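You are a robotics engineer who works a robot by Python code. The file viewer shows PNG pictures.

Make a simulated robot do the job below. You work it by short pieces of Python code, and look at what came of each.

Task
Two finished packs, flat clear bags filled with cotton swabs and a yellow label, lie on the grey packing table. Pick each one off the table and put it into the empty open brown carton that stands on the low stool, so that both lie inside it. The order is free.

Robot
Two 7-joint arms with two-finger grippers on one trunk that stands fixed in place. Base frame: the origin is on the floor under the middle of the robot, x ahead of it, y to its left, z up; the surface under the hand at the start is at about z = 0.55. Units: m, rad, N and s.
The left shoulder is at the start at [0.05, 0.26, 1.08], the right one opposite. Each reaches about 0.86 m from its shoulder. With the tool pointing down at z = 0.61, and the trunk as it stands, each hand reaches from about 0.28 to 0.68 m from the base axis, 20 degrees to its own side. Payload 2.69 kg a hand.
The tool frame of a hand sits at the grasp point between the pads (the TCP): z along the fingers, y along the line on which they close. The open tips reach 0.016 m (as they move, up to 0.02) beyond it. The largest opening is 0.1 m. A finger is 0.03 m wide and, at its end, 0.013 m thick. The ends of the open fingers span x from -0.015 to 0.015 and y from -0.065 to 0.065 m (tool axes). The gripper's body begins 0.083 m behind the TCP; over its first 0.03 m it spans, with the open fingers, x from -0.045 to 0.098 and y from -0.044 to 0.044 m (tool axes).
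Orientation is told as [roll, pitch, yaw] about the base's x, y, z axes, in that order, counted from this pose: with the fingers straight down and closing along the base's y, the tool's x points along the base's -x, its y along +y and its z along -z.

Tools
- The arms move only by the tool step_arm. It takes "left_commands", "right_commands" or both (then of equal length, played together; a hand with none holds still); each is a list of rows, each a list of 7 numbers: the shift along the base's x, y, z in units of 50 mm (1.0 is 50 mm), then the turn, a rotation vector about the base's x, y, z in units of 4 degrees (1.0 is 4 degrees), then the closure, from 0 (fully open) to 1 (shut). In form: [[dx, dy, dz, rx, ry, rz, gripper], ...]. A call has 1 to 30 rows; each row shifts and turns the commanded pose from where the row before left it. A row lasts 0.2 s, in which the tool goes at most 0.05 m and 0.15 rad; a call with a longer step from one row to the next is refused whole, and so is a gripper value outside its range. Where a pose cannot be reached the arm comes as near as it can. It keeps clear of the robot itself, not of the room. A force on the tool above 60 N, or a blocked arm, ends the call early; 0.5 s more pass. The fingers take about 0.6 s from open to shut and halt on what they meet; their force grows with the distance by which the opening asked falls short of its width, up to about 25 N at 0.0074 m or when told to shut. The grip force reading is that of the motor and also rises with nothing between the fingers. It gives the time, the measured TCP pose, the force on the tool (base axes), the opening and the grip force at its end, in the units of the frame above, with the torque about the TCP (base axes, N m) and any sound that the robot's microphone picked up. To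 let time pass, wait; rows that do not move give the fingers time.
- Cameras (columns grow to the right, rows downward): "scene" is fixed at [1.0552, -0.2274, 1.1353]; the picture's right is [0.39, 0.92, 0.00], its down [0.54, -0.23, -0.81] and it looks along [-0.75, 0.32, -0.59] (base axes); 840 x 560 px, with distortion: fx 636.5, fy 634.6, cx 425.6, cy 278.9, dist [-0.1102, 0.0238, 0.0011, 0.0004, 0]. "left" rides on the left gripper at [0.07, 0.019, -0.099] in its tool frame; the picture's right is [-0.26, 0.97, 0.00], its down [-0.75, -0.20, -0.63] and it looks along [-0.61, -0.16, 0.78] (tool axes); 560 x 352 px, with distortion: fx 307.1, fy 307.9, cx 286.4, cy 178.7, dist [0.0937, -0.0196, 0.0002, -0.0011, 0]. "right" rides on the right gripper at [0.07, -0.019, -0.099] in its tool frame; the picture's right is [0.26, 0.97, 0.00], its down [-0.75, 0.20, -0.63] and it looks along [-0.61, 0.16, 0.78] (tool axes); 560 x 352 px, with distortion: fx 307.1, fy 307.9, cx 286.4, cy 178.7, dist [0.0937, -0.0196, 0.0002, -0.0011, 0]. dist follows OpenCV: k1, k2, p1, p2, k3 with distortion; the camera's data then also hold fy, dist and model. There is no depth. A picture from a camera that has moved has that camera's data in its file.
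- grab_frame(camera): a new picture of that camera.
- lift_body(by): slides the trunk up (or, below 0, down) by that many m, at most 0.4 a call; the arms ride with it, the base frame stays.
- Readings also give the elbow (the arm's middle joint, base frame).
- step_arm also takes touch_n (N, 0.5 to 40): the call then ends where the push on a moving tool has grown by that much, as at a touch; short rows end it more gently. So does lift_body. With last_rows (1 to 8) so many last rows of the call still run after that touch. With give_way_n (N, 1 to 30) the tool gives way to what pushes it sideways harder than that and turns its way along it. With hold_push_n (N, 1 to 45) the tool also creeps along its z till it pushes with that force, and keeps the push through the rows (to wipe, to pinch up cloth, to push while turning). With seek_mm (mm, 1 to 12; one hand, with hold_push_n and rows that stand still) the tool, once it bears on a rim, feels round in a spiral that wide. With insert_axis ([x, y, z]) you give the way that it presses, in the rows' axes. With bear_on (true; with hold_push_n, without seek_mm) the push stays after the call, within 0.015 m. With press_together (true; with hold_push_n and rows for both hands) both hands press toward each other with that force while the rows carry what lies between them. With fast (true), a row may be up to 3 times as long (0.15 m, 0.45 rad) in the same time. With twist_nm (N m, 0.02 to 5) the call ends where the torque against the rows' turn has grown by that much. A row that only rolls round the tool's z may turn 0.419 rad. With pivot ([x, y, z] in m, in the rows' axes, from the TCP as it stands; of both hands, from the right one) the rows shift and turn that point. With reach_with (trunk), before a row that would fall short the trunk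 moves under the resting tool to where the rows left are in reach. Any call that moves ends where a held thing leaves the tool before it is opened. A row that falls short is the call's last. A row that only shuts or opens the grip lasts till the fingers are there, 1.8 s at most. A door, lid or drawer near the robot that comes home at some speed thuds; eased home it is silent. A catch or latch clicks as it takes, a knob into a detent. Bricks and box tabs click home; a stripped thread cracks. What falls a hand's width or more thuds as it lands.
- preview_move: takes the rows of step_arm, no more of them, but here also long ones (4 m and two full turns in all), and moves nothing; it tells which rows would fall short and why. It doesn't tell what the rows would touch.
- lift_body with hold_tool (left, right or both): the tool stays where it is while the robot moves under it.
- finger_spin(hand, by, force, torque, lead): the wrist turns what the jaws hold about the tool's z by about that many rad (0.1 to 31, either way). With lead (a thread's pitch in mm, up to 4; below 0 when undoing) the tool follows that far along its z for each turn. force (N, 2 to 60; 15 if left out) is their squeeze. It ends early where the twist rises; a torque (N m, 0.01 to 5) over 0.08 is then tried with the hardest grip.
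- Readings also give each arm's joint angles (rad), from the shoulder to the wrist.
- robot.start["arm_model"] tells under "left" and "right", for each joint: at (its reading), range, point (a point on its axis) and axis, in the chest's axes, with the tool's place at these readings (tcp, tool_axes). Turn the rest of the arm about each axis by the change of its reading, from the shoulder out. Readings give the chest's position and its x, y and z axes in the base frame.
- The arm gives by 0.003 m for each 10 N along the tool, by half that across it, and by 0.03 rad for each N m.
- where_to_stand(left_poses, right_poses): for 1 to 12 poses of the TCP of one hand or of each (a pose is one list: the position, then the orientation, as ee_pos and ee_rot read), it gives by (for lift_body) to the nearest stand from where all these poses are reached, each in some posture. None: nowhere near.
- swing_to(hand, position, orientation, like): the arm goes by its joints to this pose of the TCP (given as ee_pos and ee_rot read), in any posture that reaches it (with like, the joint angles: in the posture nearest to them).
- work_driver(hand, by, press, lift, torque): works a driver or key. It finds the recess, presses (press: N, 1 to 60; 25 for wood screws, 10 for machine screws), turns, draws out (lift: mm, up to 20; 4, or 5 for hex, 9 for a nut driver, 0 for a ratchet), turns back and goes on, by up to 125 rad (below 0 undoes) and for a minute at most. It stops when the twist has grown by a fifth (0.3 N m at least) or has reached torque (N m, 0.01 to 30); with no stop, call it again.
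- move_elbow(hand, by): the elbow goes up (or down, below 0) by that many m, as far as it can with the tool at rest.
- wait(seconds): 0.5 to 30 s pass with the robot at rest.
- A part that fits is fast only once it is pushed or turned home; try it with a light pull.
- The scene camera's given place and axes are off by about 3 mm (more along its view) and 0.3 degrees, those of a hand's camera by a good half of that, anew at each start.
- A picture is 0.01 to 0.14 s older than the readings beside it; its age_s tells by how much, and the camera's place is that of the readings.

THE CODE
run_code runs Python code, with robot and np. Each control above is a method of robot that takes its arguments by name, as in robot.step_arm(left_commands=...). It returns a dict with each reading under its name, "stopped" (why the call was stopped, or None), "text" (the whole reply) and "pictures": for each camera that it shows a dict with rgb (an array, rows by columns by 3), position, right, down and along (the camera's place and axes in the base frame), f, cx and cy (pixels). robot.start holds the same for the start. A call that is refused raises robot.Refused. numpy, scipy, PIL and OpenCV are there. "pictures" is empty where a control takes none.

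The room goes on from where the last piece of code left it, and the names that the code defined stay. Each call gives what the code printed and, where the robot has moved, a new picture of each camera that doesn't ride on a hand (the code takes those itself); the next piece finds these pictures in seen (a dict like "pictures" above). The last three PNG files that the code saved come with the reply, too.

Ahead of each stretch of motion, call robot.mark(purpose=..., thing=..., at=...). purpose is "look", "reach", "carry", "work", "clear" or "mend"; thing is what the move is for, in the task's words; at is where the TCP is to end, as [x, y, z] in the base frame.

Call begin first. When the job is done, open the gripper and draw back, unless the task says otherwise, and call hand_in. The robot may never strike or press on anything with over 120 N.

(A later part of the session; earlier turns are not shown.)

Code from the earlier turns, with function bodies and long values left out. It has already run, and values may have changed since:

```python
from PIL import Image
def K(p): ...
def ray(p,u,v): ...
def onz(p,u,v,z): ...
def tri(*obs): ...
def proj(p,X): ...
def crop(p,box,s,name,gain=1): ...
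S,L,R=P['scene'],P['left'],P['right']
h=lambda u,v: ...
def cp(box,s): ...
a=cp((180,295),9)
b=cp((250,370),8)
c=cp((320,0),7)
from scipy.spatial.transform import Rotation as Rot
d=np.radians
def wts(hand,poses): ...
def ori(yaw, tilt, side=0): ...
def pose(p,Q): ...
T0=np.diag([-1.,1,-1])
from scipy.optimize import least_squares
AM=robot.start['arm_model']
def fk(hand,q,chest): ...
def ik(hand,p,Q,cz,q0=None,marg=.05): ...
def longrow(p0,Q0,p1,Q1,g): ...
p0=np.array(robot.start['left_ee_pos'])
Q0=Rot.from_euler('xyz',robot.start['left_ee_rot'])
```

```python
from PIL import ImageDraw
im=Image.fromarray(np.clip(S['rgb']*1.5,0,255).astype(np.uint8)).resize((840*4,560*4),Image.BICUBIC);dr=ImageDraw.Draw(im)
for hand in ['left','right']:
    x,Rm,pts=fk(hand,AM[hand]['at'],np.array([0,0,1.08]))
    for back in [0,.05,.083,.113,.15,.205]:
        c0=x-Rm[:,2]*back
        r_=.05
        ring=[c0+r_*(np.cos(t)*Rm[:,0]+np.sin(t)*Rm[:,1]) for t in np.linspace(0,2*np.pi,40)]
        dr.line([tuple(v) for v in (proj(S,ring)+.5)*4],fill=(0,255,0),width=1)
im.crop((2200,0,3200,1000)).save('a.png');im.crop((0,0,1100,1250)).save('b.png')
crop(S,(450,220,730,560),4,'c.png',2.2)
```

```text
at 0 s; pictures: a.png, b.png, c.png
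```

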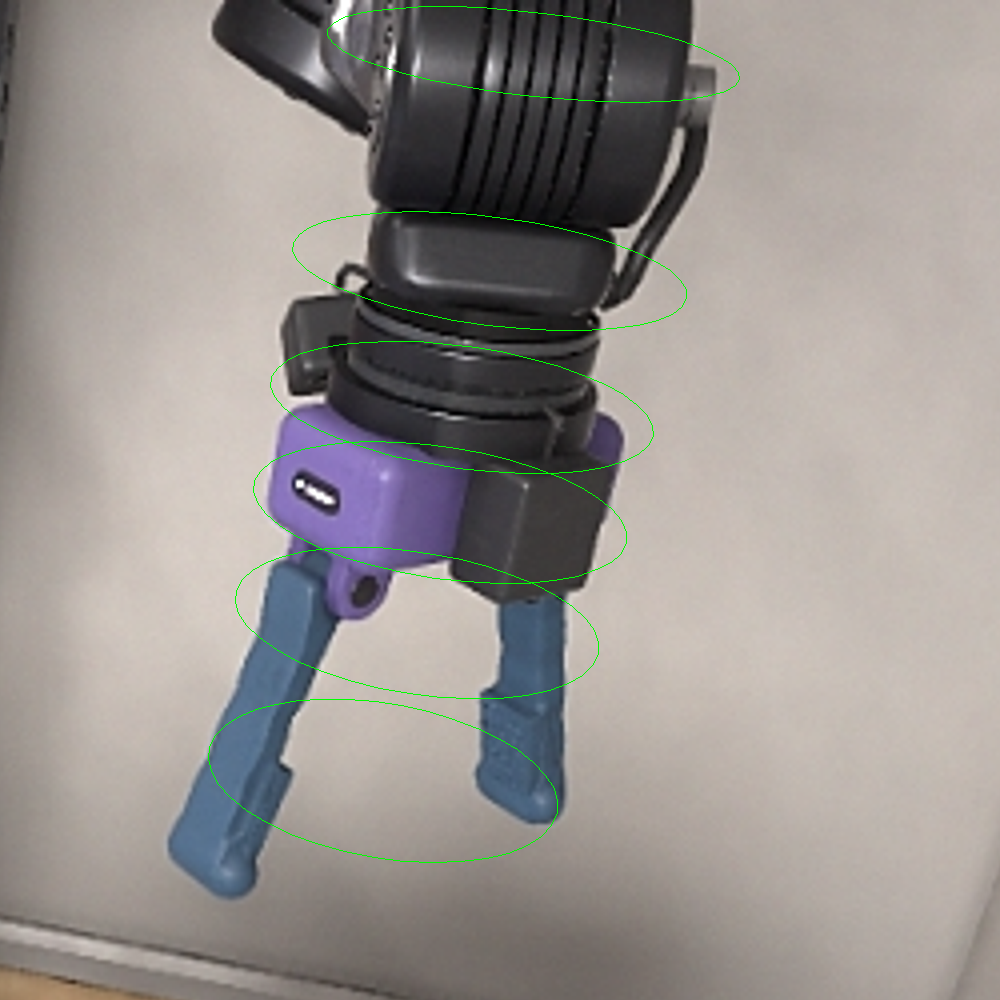

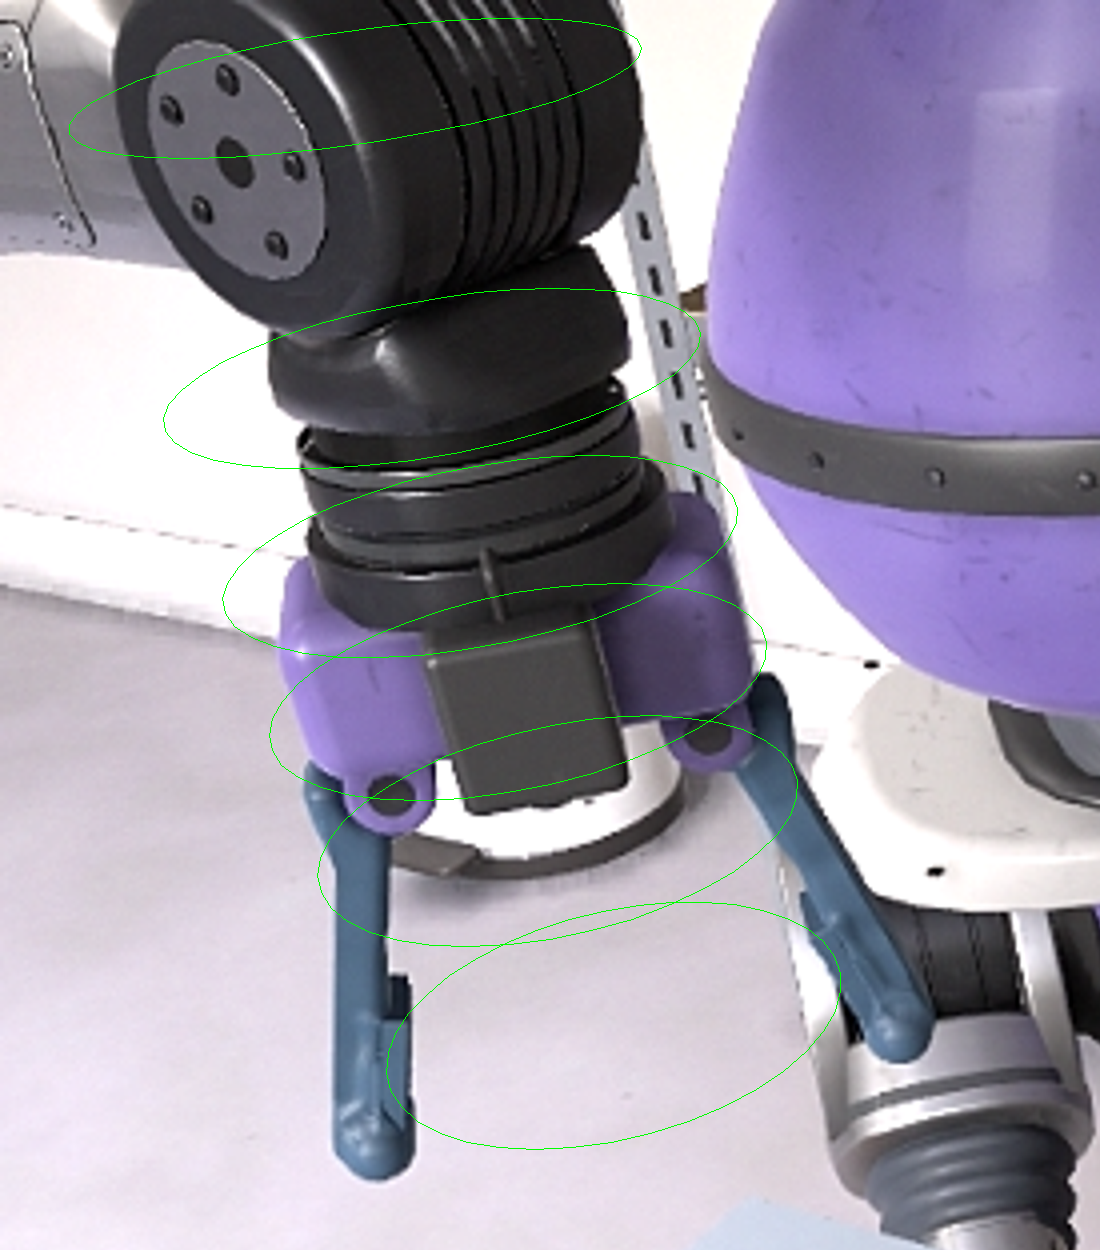

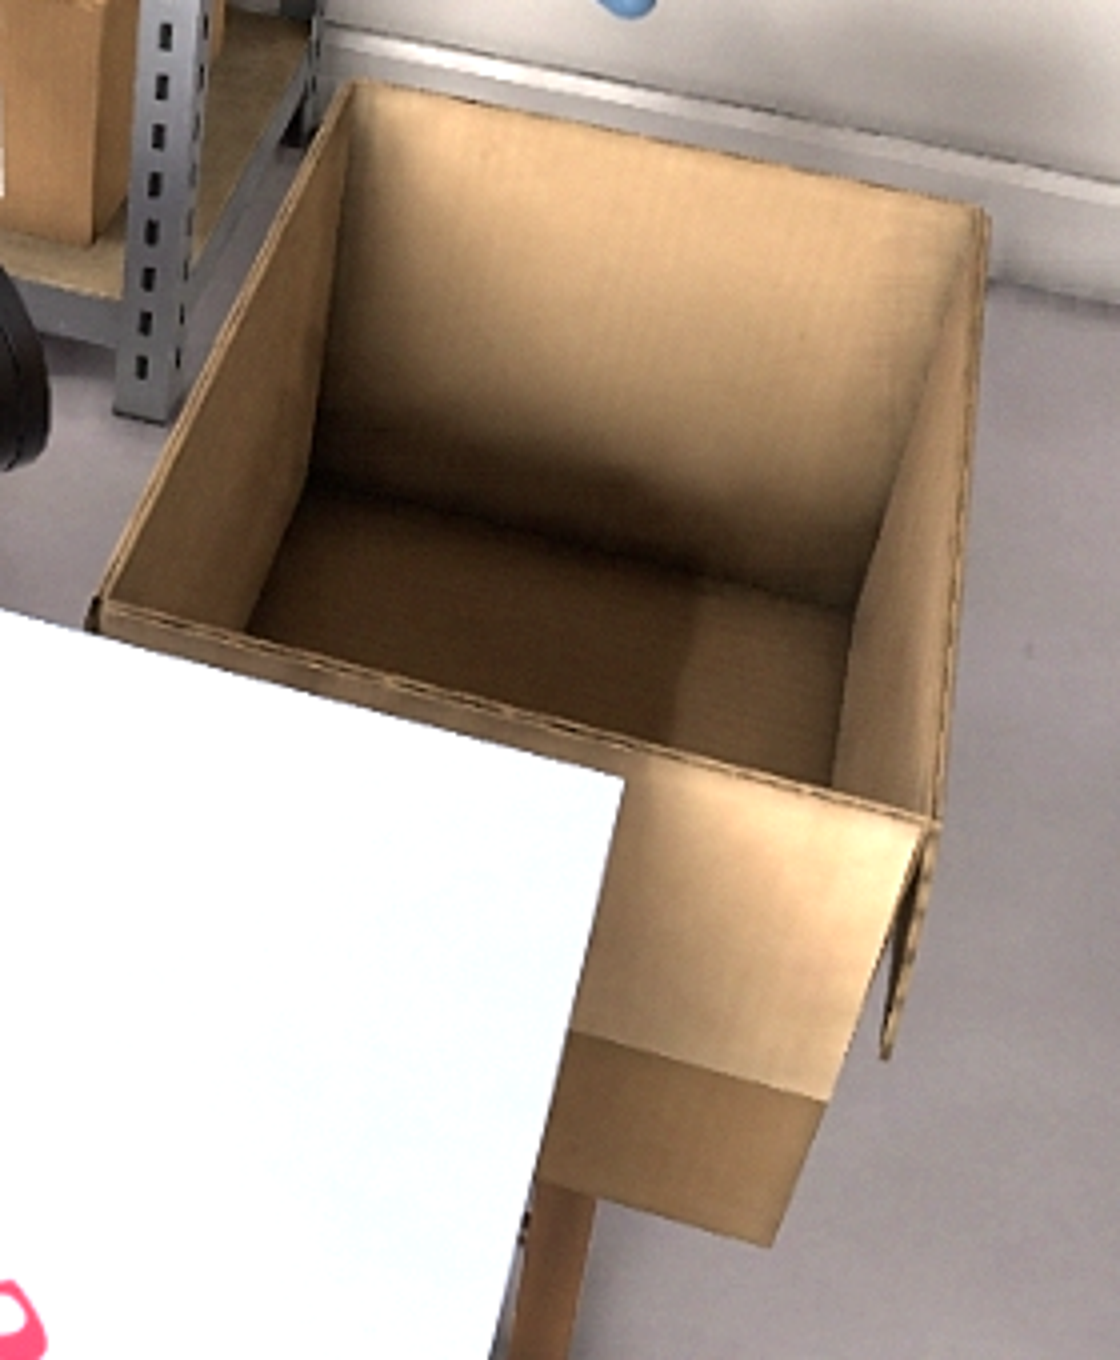

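```python
cc=cp((450,220),4)
for z in [.27,.28,.29]: print(z,onz(S,*cc(772,1247),z),onz(S,*cc(308,472),z),onz(S,*cc(853,612),z))
def cur(r): return np.array(r['left_ee_pos']),Rot.from_euler('xyz',r['left_ee_rot'])
def show(r):
    print('stopped',r['stopped'],'t',r['time_s'])
    for k in ['left_ee_pos','left_ee_rot','left_wrist_force','left_wrist_torque','left_finger_gap','left_grip_force','left_joint angles','left_elbow','right_ee_pos','chest position']: print(' ',k,r.get(k))
def ease(t): return t*t*(3-2*t)
def bez(C,t):
    C=[np.array(x,float) for x in C]
    while len(C)>1: C=[C[i]*(1-t)+C[i+1]*t for i in range(len(C)-1)]
    return C[0]
def path(C,Q0,Q1,n,rw=(0,1)):
    rv=(Q1*Q0.inv()).as_rotvec()
    ts=np.linspace(0,1,400);X=np.array([bez(C,t) for t in ts]);s=np.r_[0,np.cumsum(np.linalg.norm(np.diff(X,axis=0),axis=1))];s/=s[-1]
    out=[]
    for i in range(n+1):
        u=ease(i/n); k=ease(np.clip((i/n-rw[0])/(rw[1]-rw[0]),0,1))
        out.append((bez(C,np.interp(u,s,ts)),Rot.from_rotvec(rv*k)*Q0))
    return out
def rows(W,g):
    g=np.broadcast_to(g,len(W)-1)
    rr=[longrow(*W[i],*W[i+1],g[i]) for i in range(len(W)-1)]
    A_=np.array(rr);print('max step',np.linalg.norm(A_[:,:3],axis=1).max()*.05,np.radians(np.linalg.norm(A_[:,3:6],axis=1).max()*4))
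    return rr
QB=ori(-98.5,16);gB=np.array([.536,-.143,.565])
hB=gB+np.array([.002,.012,.055])
robot.mark(purpose='reach',thing='first pack of cotton swabs',at=gB.tolist())
r=robot.lift_body(by=-0.135);show(r)
p,Q=cur(r)
W=path([p,[.54,-.05,.665],hB],Q,QB,18)
rr=rows(W,0)
pv=robot.preview_move(left_commands=rr);print(pv['text'])
if r['stopped'] is None and 'every row' in pv['text']:
    r=robot.step_arm(left_commands=rr);show(r)
    L1=robot.grab_frame(camera='left')['pictures']['left'];crop(L1,(0,0,560,352),3,'a.png',1.2)
```

```text
0.27 [0.6886 0.2885 0.27  ] [0.2244 0.3531 0.27  ] [0.4222 0.5466 0.27  ]
0.28 [0.6929 0.2826 0.28  ] [0.234  0.3464 0.28  ] [0.4295 0.5377 0.28  ]
0.29 [0.6971 0.2766 0.29  ] [0.2436 0.3397 0.29  ] [0.4368 0.5287 0.29  ]
stopped None t 2.2
  left_ee_pos [0.5583, 0.2607, 0.6562]
  left_ee_rot [0.0, 0.0, 0.002]
  left_wrist_force [0.7, 0.8, 0.5]
  left_wrist_torque [0.01, 0.0, -0.02]
  left_finger_gap 0.0998
  left_grip_force 0.2
  left_joint angles [1.07, 0.637, -1.038, 1.438, 1.145, -1.717, 0.663]
  left_elbow [0.299, 0.4438, 0.8219]
  right_ee_pos [0.5297, -0.2688, 0.6921]
  chest position [0.0005, 0.0004, 0.9454]
max step 0.032931792851252466 0.14422295098898302
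every row is in reach
stopped None t 6.2
  left_ee_pos [0.537, -0.1315, 0.6187]
  left_ee_rot [-0.001, -0.281, -1.717]
  left_wrist_force [-1.3, -0.5, -0.2]
  left_wrist_torque [0.0, 0.02, 0.0]
  left_finger_gap 0.0998
  left_grip_force 0.1
  left_joint angles [1.162, -0.199, -1.237, 0.819, 1.201, -1.375, -0.787]
  left_elbow [0.3451, 0.1765, 0.8254]
  right_ee_pos [0.5292, -0.2684, 0.6922]
  chest position [0.0005, 0.0004, 0.9458]
at 6 s; pictures: scene, a.png
```

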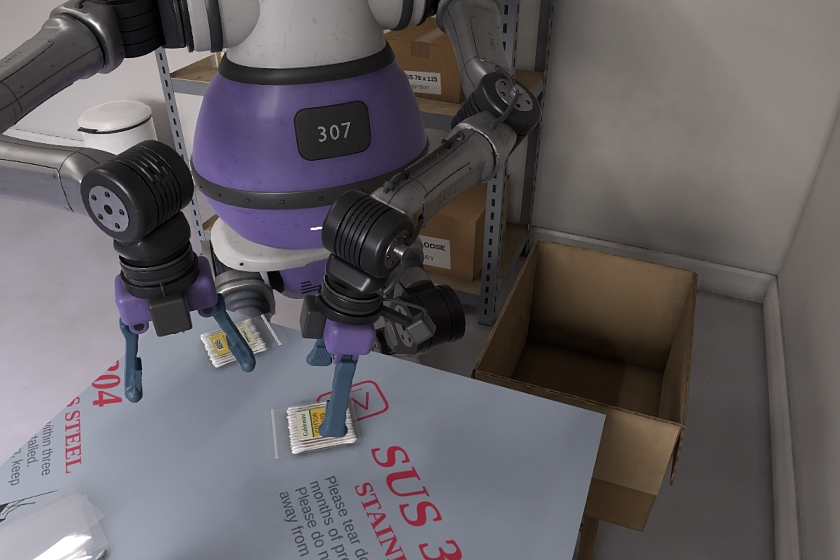

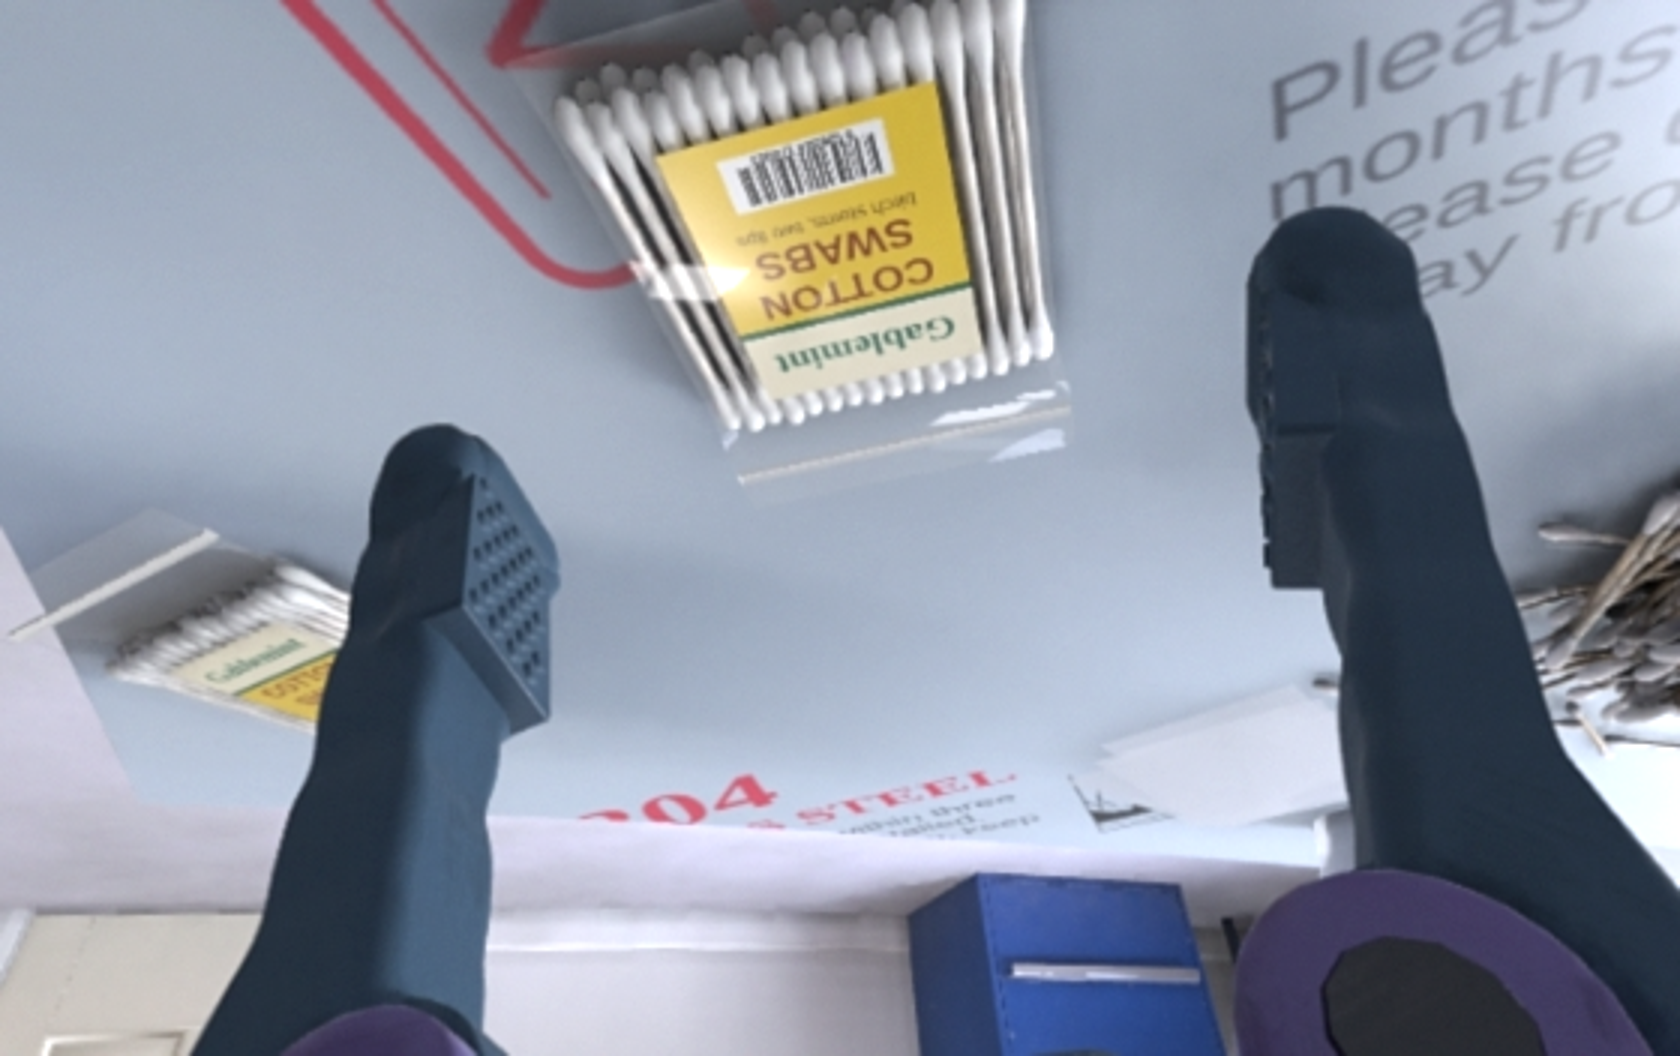

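```python
l=cp((0,0),3)
obs=[('lab1',(724,277),(752,246),(656,157)),('lab2',(768,489),(575,520),(935,82)),('lab3',(510,535),(381,434),(971,284)),('lab4',(477,319),(553,148),(743,340)),('lab5',(364,337),(459,98),(771,401)),('lab6',(393,555),(290,385),(982,351)),('line',(657,224),(803,53),(548,196))]
for n,pb,pc,pl in obs:
    print(n,tri((S,*b(*pb)),(R,*c(*pc)),(L1,*l(*pl))),tri((S,*b(*pb)),(L1,*l(*pl)))[0],onz(L1,*l(*pl),.556))
for q in [(502,66),(738,482),(1069,408),(722,432),(1064,380),(1034,10)]: print(onz(L1,*l(*q),.5505))
print('A zip',tri((S,*a(905,448)),(L1,*l(215,535))),tri((S,*a(735,175)),(L1,*l(12,638))))
```

```text
lab1 (array([ 0.5154, -0.1131,  0.5541]), [0.0009, 0.0009, 0.0009]) [ 0.5153 -0.1126  0.5545] [ 0.5152 -0.1124  0.556 ]
lab2 (array([ 0.5604, -0.1196,  0.556 ]), [0.0006, 0.0002, 0.0004]) [ 0.5606 -0.1194  0.5564] [ 0.5603 -0.12    0.556 ]
lab3 (array([ 0.5549, -0.1577,  0.557 ]), [0.0011, 0.0006, 0.0008]) [ 0.5549 -0.1572  0.5575] [ 0.5541 -0.1593  0.556 ]
lab4 (array([ 0.5103, -0.151 ,  0.5563]), [0.0014, 0.0006, 0.0013]) [ 0.5105 -0.1505  0.5568] [ 0.5089 -0.1523  0.556 ]
lab5 (array([ 0.5076, -0.168 ,  0.5568]), [0.0015, 0.0007, 0.0014]) [ 0.5079 -0.1675  0.5574] [ 0.5059 -0.17    0.556 ]
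lab6 (array([ 0.5517, -0.175 ,  0.5568]), [0.0016, 0.001, 0.0009]) [ 0.5521 -0.174   0.5578] [ 0.5511 -0.1768  0.556 ]
line (array([ 0.4909, -0.1168,  0.5446]), [0.0008, 0.0007, 0.0014]) [ 0.4896 -0.1169  0.5433] [ 0.4955 -0.111   0.556 ]
[ 0.5005 -0.0936  0.5505]
[ 0.483  -0.1968  0.5505]
[ 0.5634 -0.2088  0.5505]
[ 0.4886 -0.1791  0.5505]
[ 0.5644 -0.1992  0.5505]
[ 0.5769 -0.1195  0.5505]
A zip (array([ 0.37  , -0.1549,  0.5516]), [0.0029, 0.0029]) (array([ 0.2914, -0.1651,  0.5512]), [0.0035, 0.0035])
at 6 s; pictures: none, as the robot has not moved
```

```python
gB=np.array([.5332,-.1415,.564])
robot.mark(purpose='reach',thing='first pack of cotton swabs',at=gB.tolist())
p,Q=cur(r)
r=robot.step_arm(left_commands=rows(path([p,gB+[0,0,.025],gB+[0,0,.009]],Q,QB,5),0));show(r)
if r['stopped'] is None:
    p,Q=cur(r)
    dxy=(gB-p)[:2]/.05/6
    r=robot.step_arm(left_commands=[[float(dxy[0]),float(dxy[1]),-.04,0,0,0,0]]*6,touch_n=2.5);show(r);print(r['text'][:400])
L2=robot.grab_frame(camera='left')['pictures']['left'];crop(L2,(0,0,560,352),3,'a.png',1.2)
S2=robot.grab_frame(camera='scene')['pictures']['scene'];crop(S2,(240,350,420,490),7,'b.png',1.2)
R2=robot.grab_frame(camera='right')['pictures']['right'];crop(R2,(0,0,560,352),2,'c.png',1.3)
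```

```text
max step 0.013948876298343927 0.0008097750611862127
stopped None t 7.6
  left_ee_pos [0.5347, -0.1409, 0.5741]
  left_ee_rot [0.002, -0.276, -1.725]
  left_wrist_force [0.1, 0.2, 0.1]
  left_wrist_torque [-0.01, -0.01, 0.0]
  left_finger_gap 0.0998
  left_grip_force 0.0
  left_joint angles [1.108, -0.267, -1.26, 0.684, 1.166, -1.295, -0.855]
  left_elbow [0.3329, 0.1558, 0.8102]
  right_ee_pos [0.5292, -0.2684, 0.6922]
  chest position [0.0005, 0.0004, 0.9458]
stopped stopped in row 4 (left hand): the force on the tool changed by as much as was asked; the commanded pose now lies on the row's line, as far along as the tool got t 8.9
  left_ee_pos [0.5335, -0.1405, 0.5694]
  left_ee_rot [0.0, -0.276, -1.725]
  left_wrist_force [0.4, 0.4, 0.2]
  left_wrist_torque [0.02, 0.02, 0.02]
  left_finger_gap 0.0998
  left_grip_force 0.1
  left_joint angles [1.101, -0.274, -1.26, 0.667, 1.164, -1.285, -0.866]
  left_elbow [0.3276, 0.1511, 0.8106]
  right_ee_pos [0.5292, -0.2684, 0.6922]
  chest position [0.0005, 0.0004, 0.9457]
time_s: 8.9
left_ee_pos: [0.5335, -0.1405, 0.5694]
left_ee_rot: [0.0, -0.276, -1.725]
left_wrist_force: [0.4, 0.4, 0.2]
left_wrist_torque: [0.02, 0.02, 0.02]
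left_finger_gap: 0.0998
left_grip_force: 0.1
left_joint angles: [1.101, -0.274, -1.26, 0.667, 1.164, -1.285, -0.866]
left_elbow: [0.3276, 0.1511, 0.8106]
right_ee_pos: [0.5292, -0.2684, 0.6922]
right_ee_rot: [0.0, -0.001, 0.001]
right_wrist_f
at 9 s; pictures: scene, a.png, b.png, c.png
```

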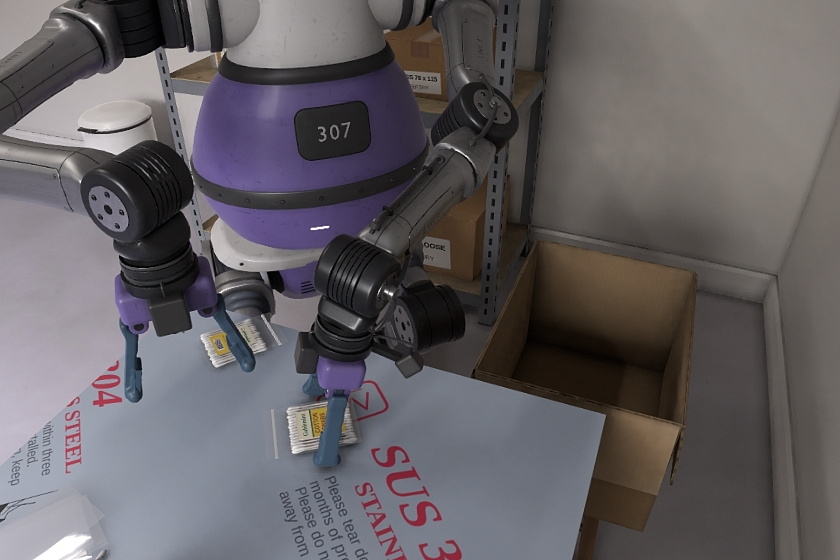

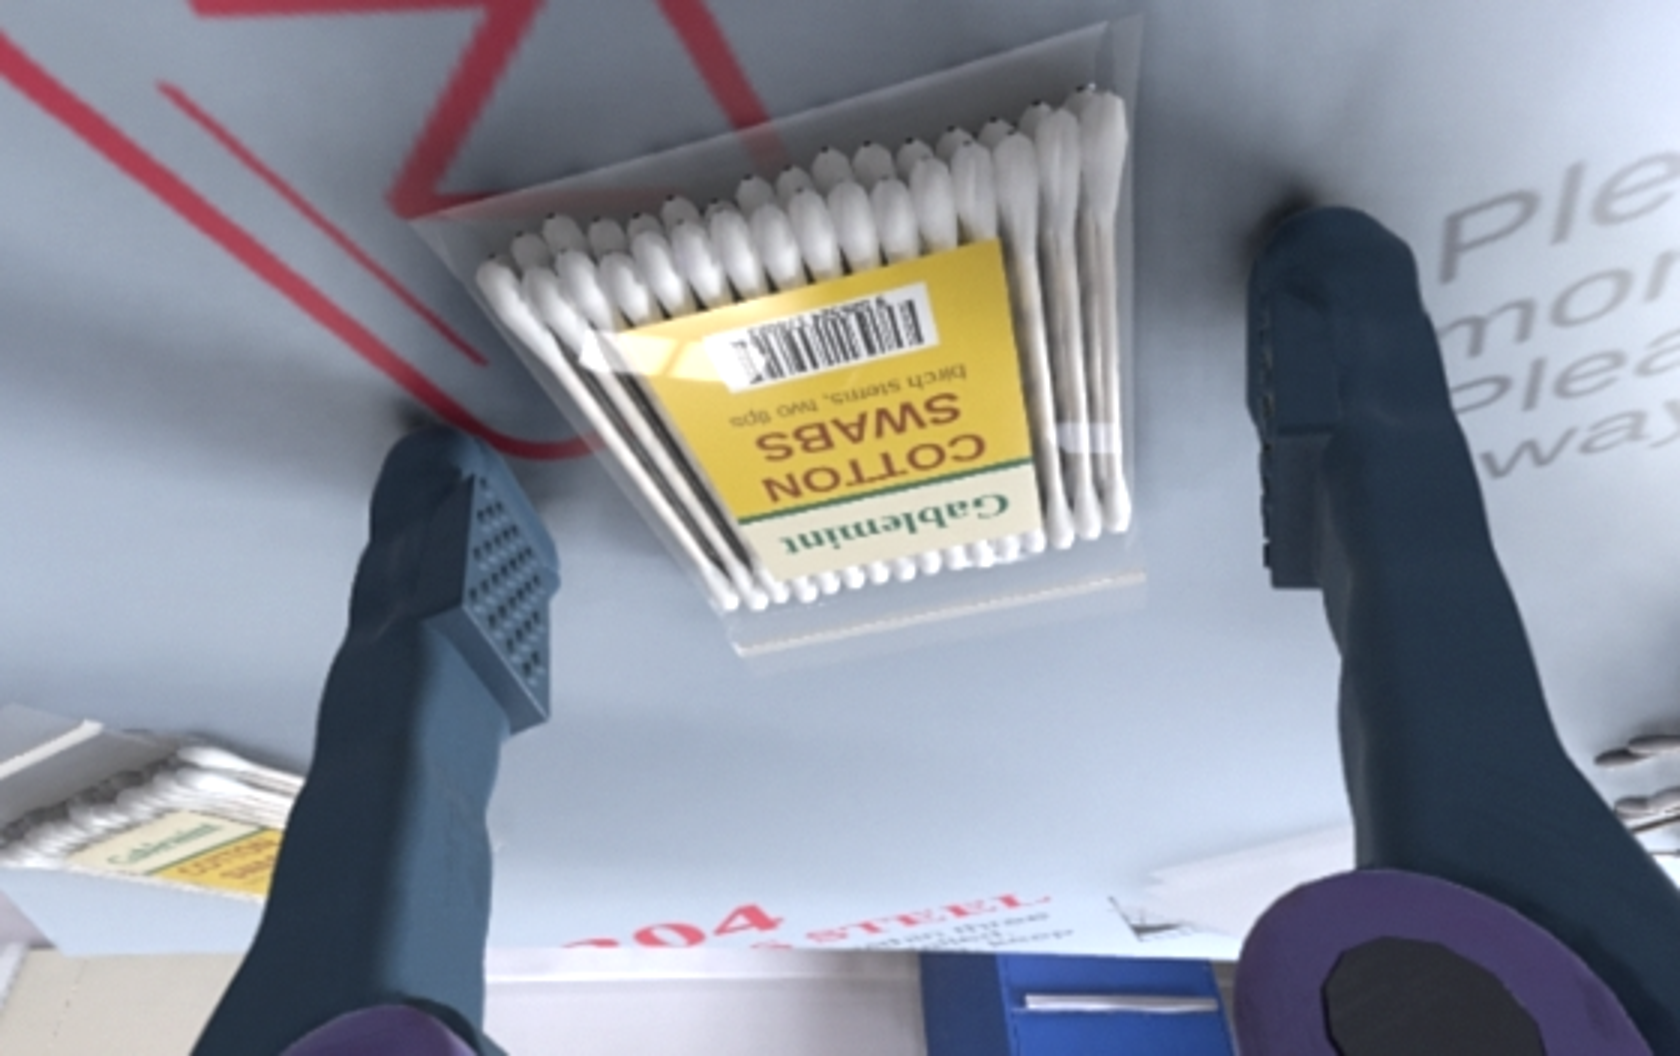

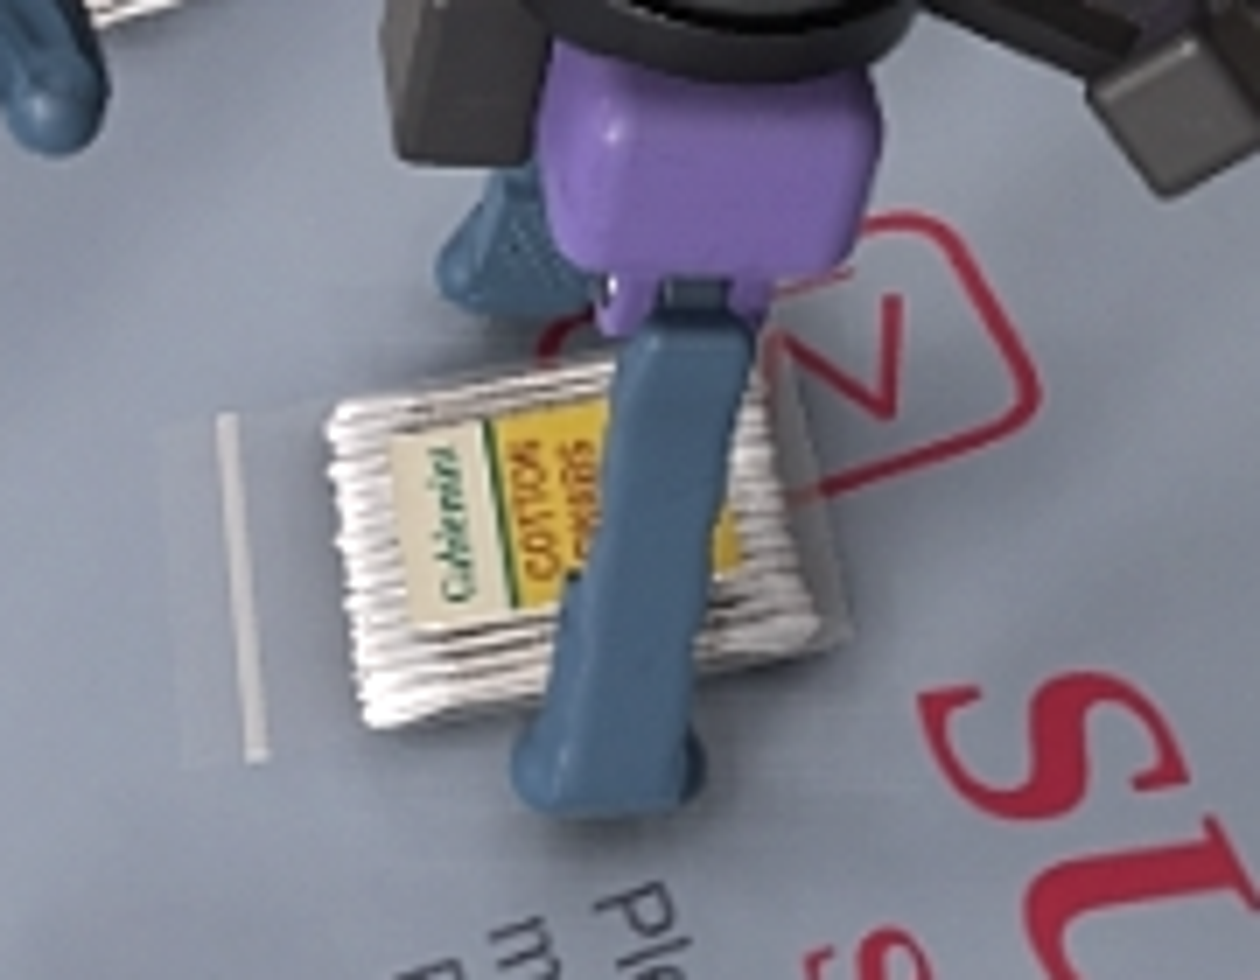

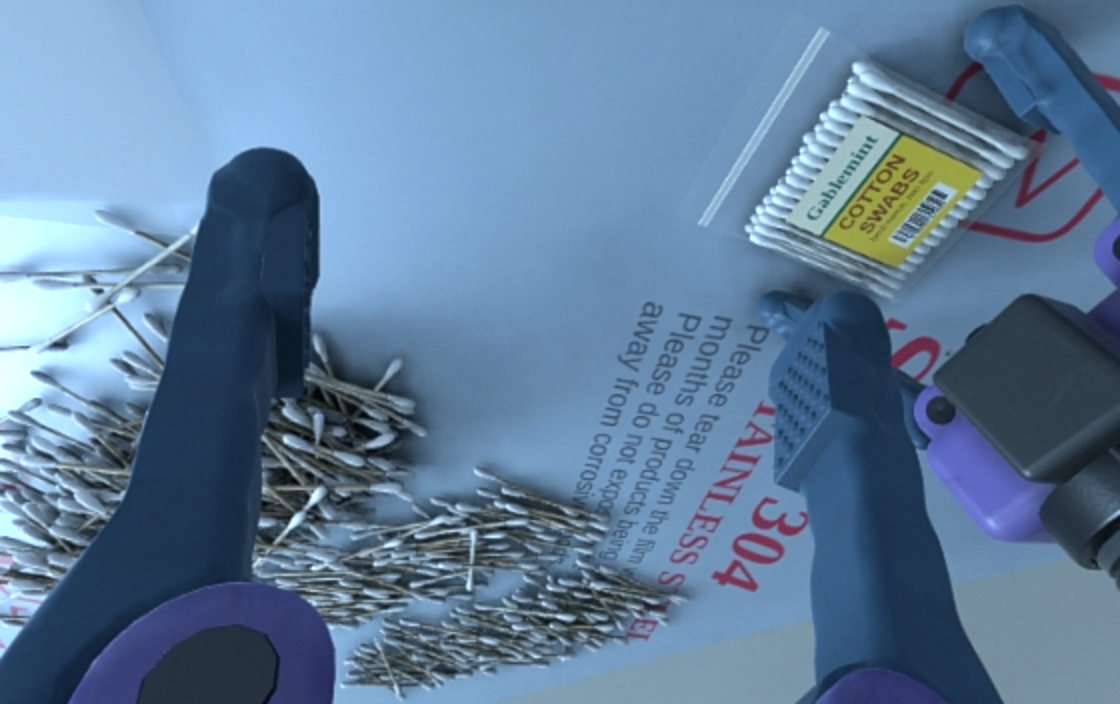

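```python
print(r['text'])
print('line st',tri((L1,*l(548,196)),(L2,*l(485,362))),tri((S,*b(657,224)),(L2,*l(485,362))),tri((R,*c(803,53)),(L2,*l(485,362))))
print('line end',tri((S,*b(897,150)),(L2,*l(160,84))),tri((R,*c(1048,113)),(L2,*l(160,84))))
print('P foot',tri((L1,*l(1280,140)),(L2,*l(1445,280))),tri((R2,*h(753,325)),(L2,*l(1445,280))))
for n,p1,p2,pr in [('lab2',(935,82),(1000,239),(896,268)),('lab3',(971,284),(1031,461),(823,237)),('lab4',(743,340),(740,521),(901,133)),('lab5',(771,401),(780,582),(864,116)),('lab6',(982,351),(1042,531),(787,221))]:
    print(n,tri((L1,*l(*p1)),(L2,*l(*p2))),tri((R2,*h(*pr)),(L2,*l(*p2))))
crop(R2,(440,0,560,90),10,'a.png',1.5);crop(L2,(390,40,500,130),10,'b.png',1.8)
```

```text
time_s: 8.9
left_ee_pos: [0.5335, -0.1405, 0.5694]
left_ee_rot: [0.0, -0.276, -1.725]
left_wrist_force: [0.4, 0.4, 0.2]
left_wrist_torque: [0.02, 0.02, 0.02]
left_finger_gap: 0.0998
left_grip_force: 0.1
left_joint angles: [1.101, -0.274, -1.26, 0.667, 1.164, -1.285, -0.866]
left_elbow: [0.3276, 0.1511, 0.8106]
right_ee_pos: [0.5292, -0.2684, 0.6922]
right_ee_rot: [0.0, -0.001, 0.001]
right_wrist_force: [1.2, 0.7, -1.0]
right_wrist_torque: [0.03, -0.02, 0.0]
right_finger_gap: 0.1
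right_grip_force: 0.0
right_joint angles: [1.314, 0.789, -1.351, 1.595, -1.749, 1.611, -2.36]
right_elbow: [0.2879, -0.4807, 0.886]
left joints allow a turn about the tool's z of: [2.094, -3.84]
trunk travel left (down, up): [-0.004, 0.319]
chest position: [0.0005, 0.0004, 0.9457]
chest axes: [[1.0, 0.0, 0.0], [0.0, 1.0, 0.0], [0.0, 0.0, 1.0]]
stopped in row 4 (left hand): the force on the tool changed by as much as was asked; the commanded pose now lies on the row's line, as far along as the tool got
line st (array([ 0.4899, -0.1152,  0.5465]), [0.0008, 0.0008]) (array([ 0.4879, -0.1164,  0.5422]), [0.0013, 0.0013]) (array([ 0.4902, -0.116 ,  0.5452]), [0.0018, 0.0018])
line end (array([ 0.4814, -0.0745,  0.5364]), [0.0015, 0.0015]) (array([ 0.4887, -0.0744,  0.5451]), [0.0024, 0.0024])
P foot (array([ 0.6129, -0.165 ,  0.543 ]), [0.0005, 0.0005]) (array([ 0.6108, -0.1589,  0.5479]), [0.0002, 0.0002])
lab2 (array([ 0.5598, -0.1234,  0.5501]), [0.0001, 0.0001]) (array([ 0.561 , -0.1184,  0.557 ]), [0.0009, 0.0009])
lab3 (array([ 0.5536, -0.1606,  0.5545]), [0.0003, 0.0003]) (array([ 0.5547, -0.1564,  0.5583]), [0.001, 0.001])
lab4 (array([ 0.5076, -0.1534,  0.5543]), [0.0006, 0.0006]) (array([ 0.5102, -0.1499,  0.5573]), [0.0011, 0.0011])
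lab5 (array([ 0.5055, -0.1704,  0.5555]), [0.0001, 0.0001]) (array([ 0.508 , -0.1669,  0.5582]), [0.0008, 0.0008])
lab6 (array([ 0.5509, -0.1759,  0.5569]), [0.0003, 0.0003]) (array([ 0.5518, -0.1742,  0.5585]), [0.0009, 0.0009])
at 9 s; pictures: a.png, b.png
```

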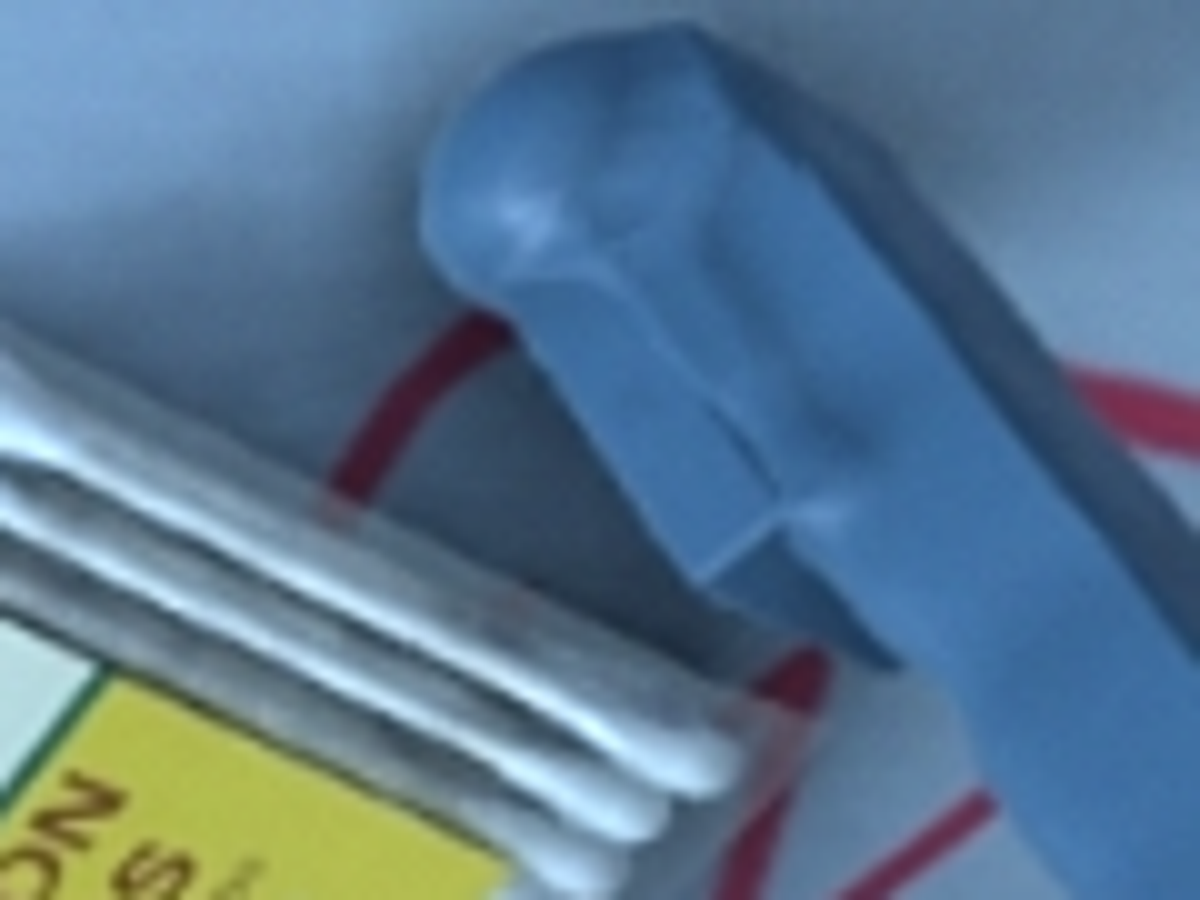

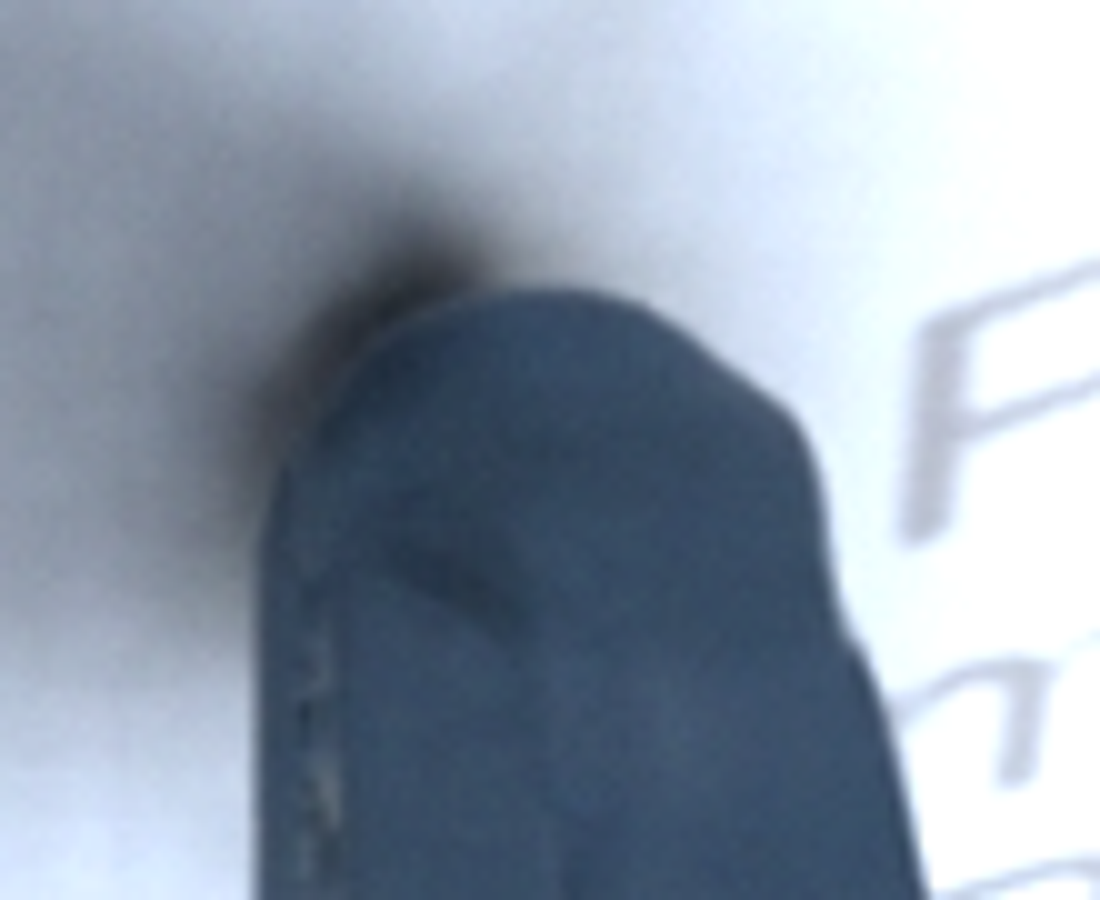

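```python
r=robot.step_arm(left_commands=[[0,0,.008,0,0,0,.12],[0,0,.008,0,0,0,.22],[0,0,0,0,0,0,.30],[0,0,0,0,0,0,.35],[0,0,0,0,0,0,.35]]);show(r)
L3=robot.grab_frame(camera='left')['pictures']['left'];crop(L3,(0,0,560,352),3,'a.png',1.2)
S3=robot.grab_frame(camera='scene')['pictures']['scene'];crop(S3,(240,350,420,490),6,'b.png',1.2)
```

```text
stopped None t 11.2
  left_ee_pos [0.5337, -0.1406, 0.5724]
  left_ee_rot [0.001, -0.275, -1.72]
  left_wrist_force [0.0, 1.0, 5.5]
  left_wrist_torque [0.02, 0.02, -0.1]
  left_finger_gap 0.0655
  left_grip_force 2.6
  left_joint angles [1.105, -0.272, -1.258, 0.672, 1.162, -1.292, -0.857]
  left_elbow [0.3303, 0.1553, 0.8126]
  right_ee_pos [0.529, -0.2683, 0.6925]
  chest position [0.0001, 0.0005, 0.9458]
at 11 s; pictures: scene, a.png, b.png
```

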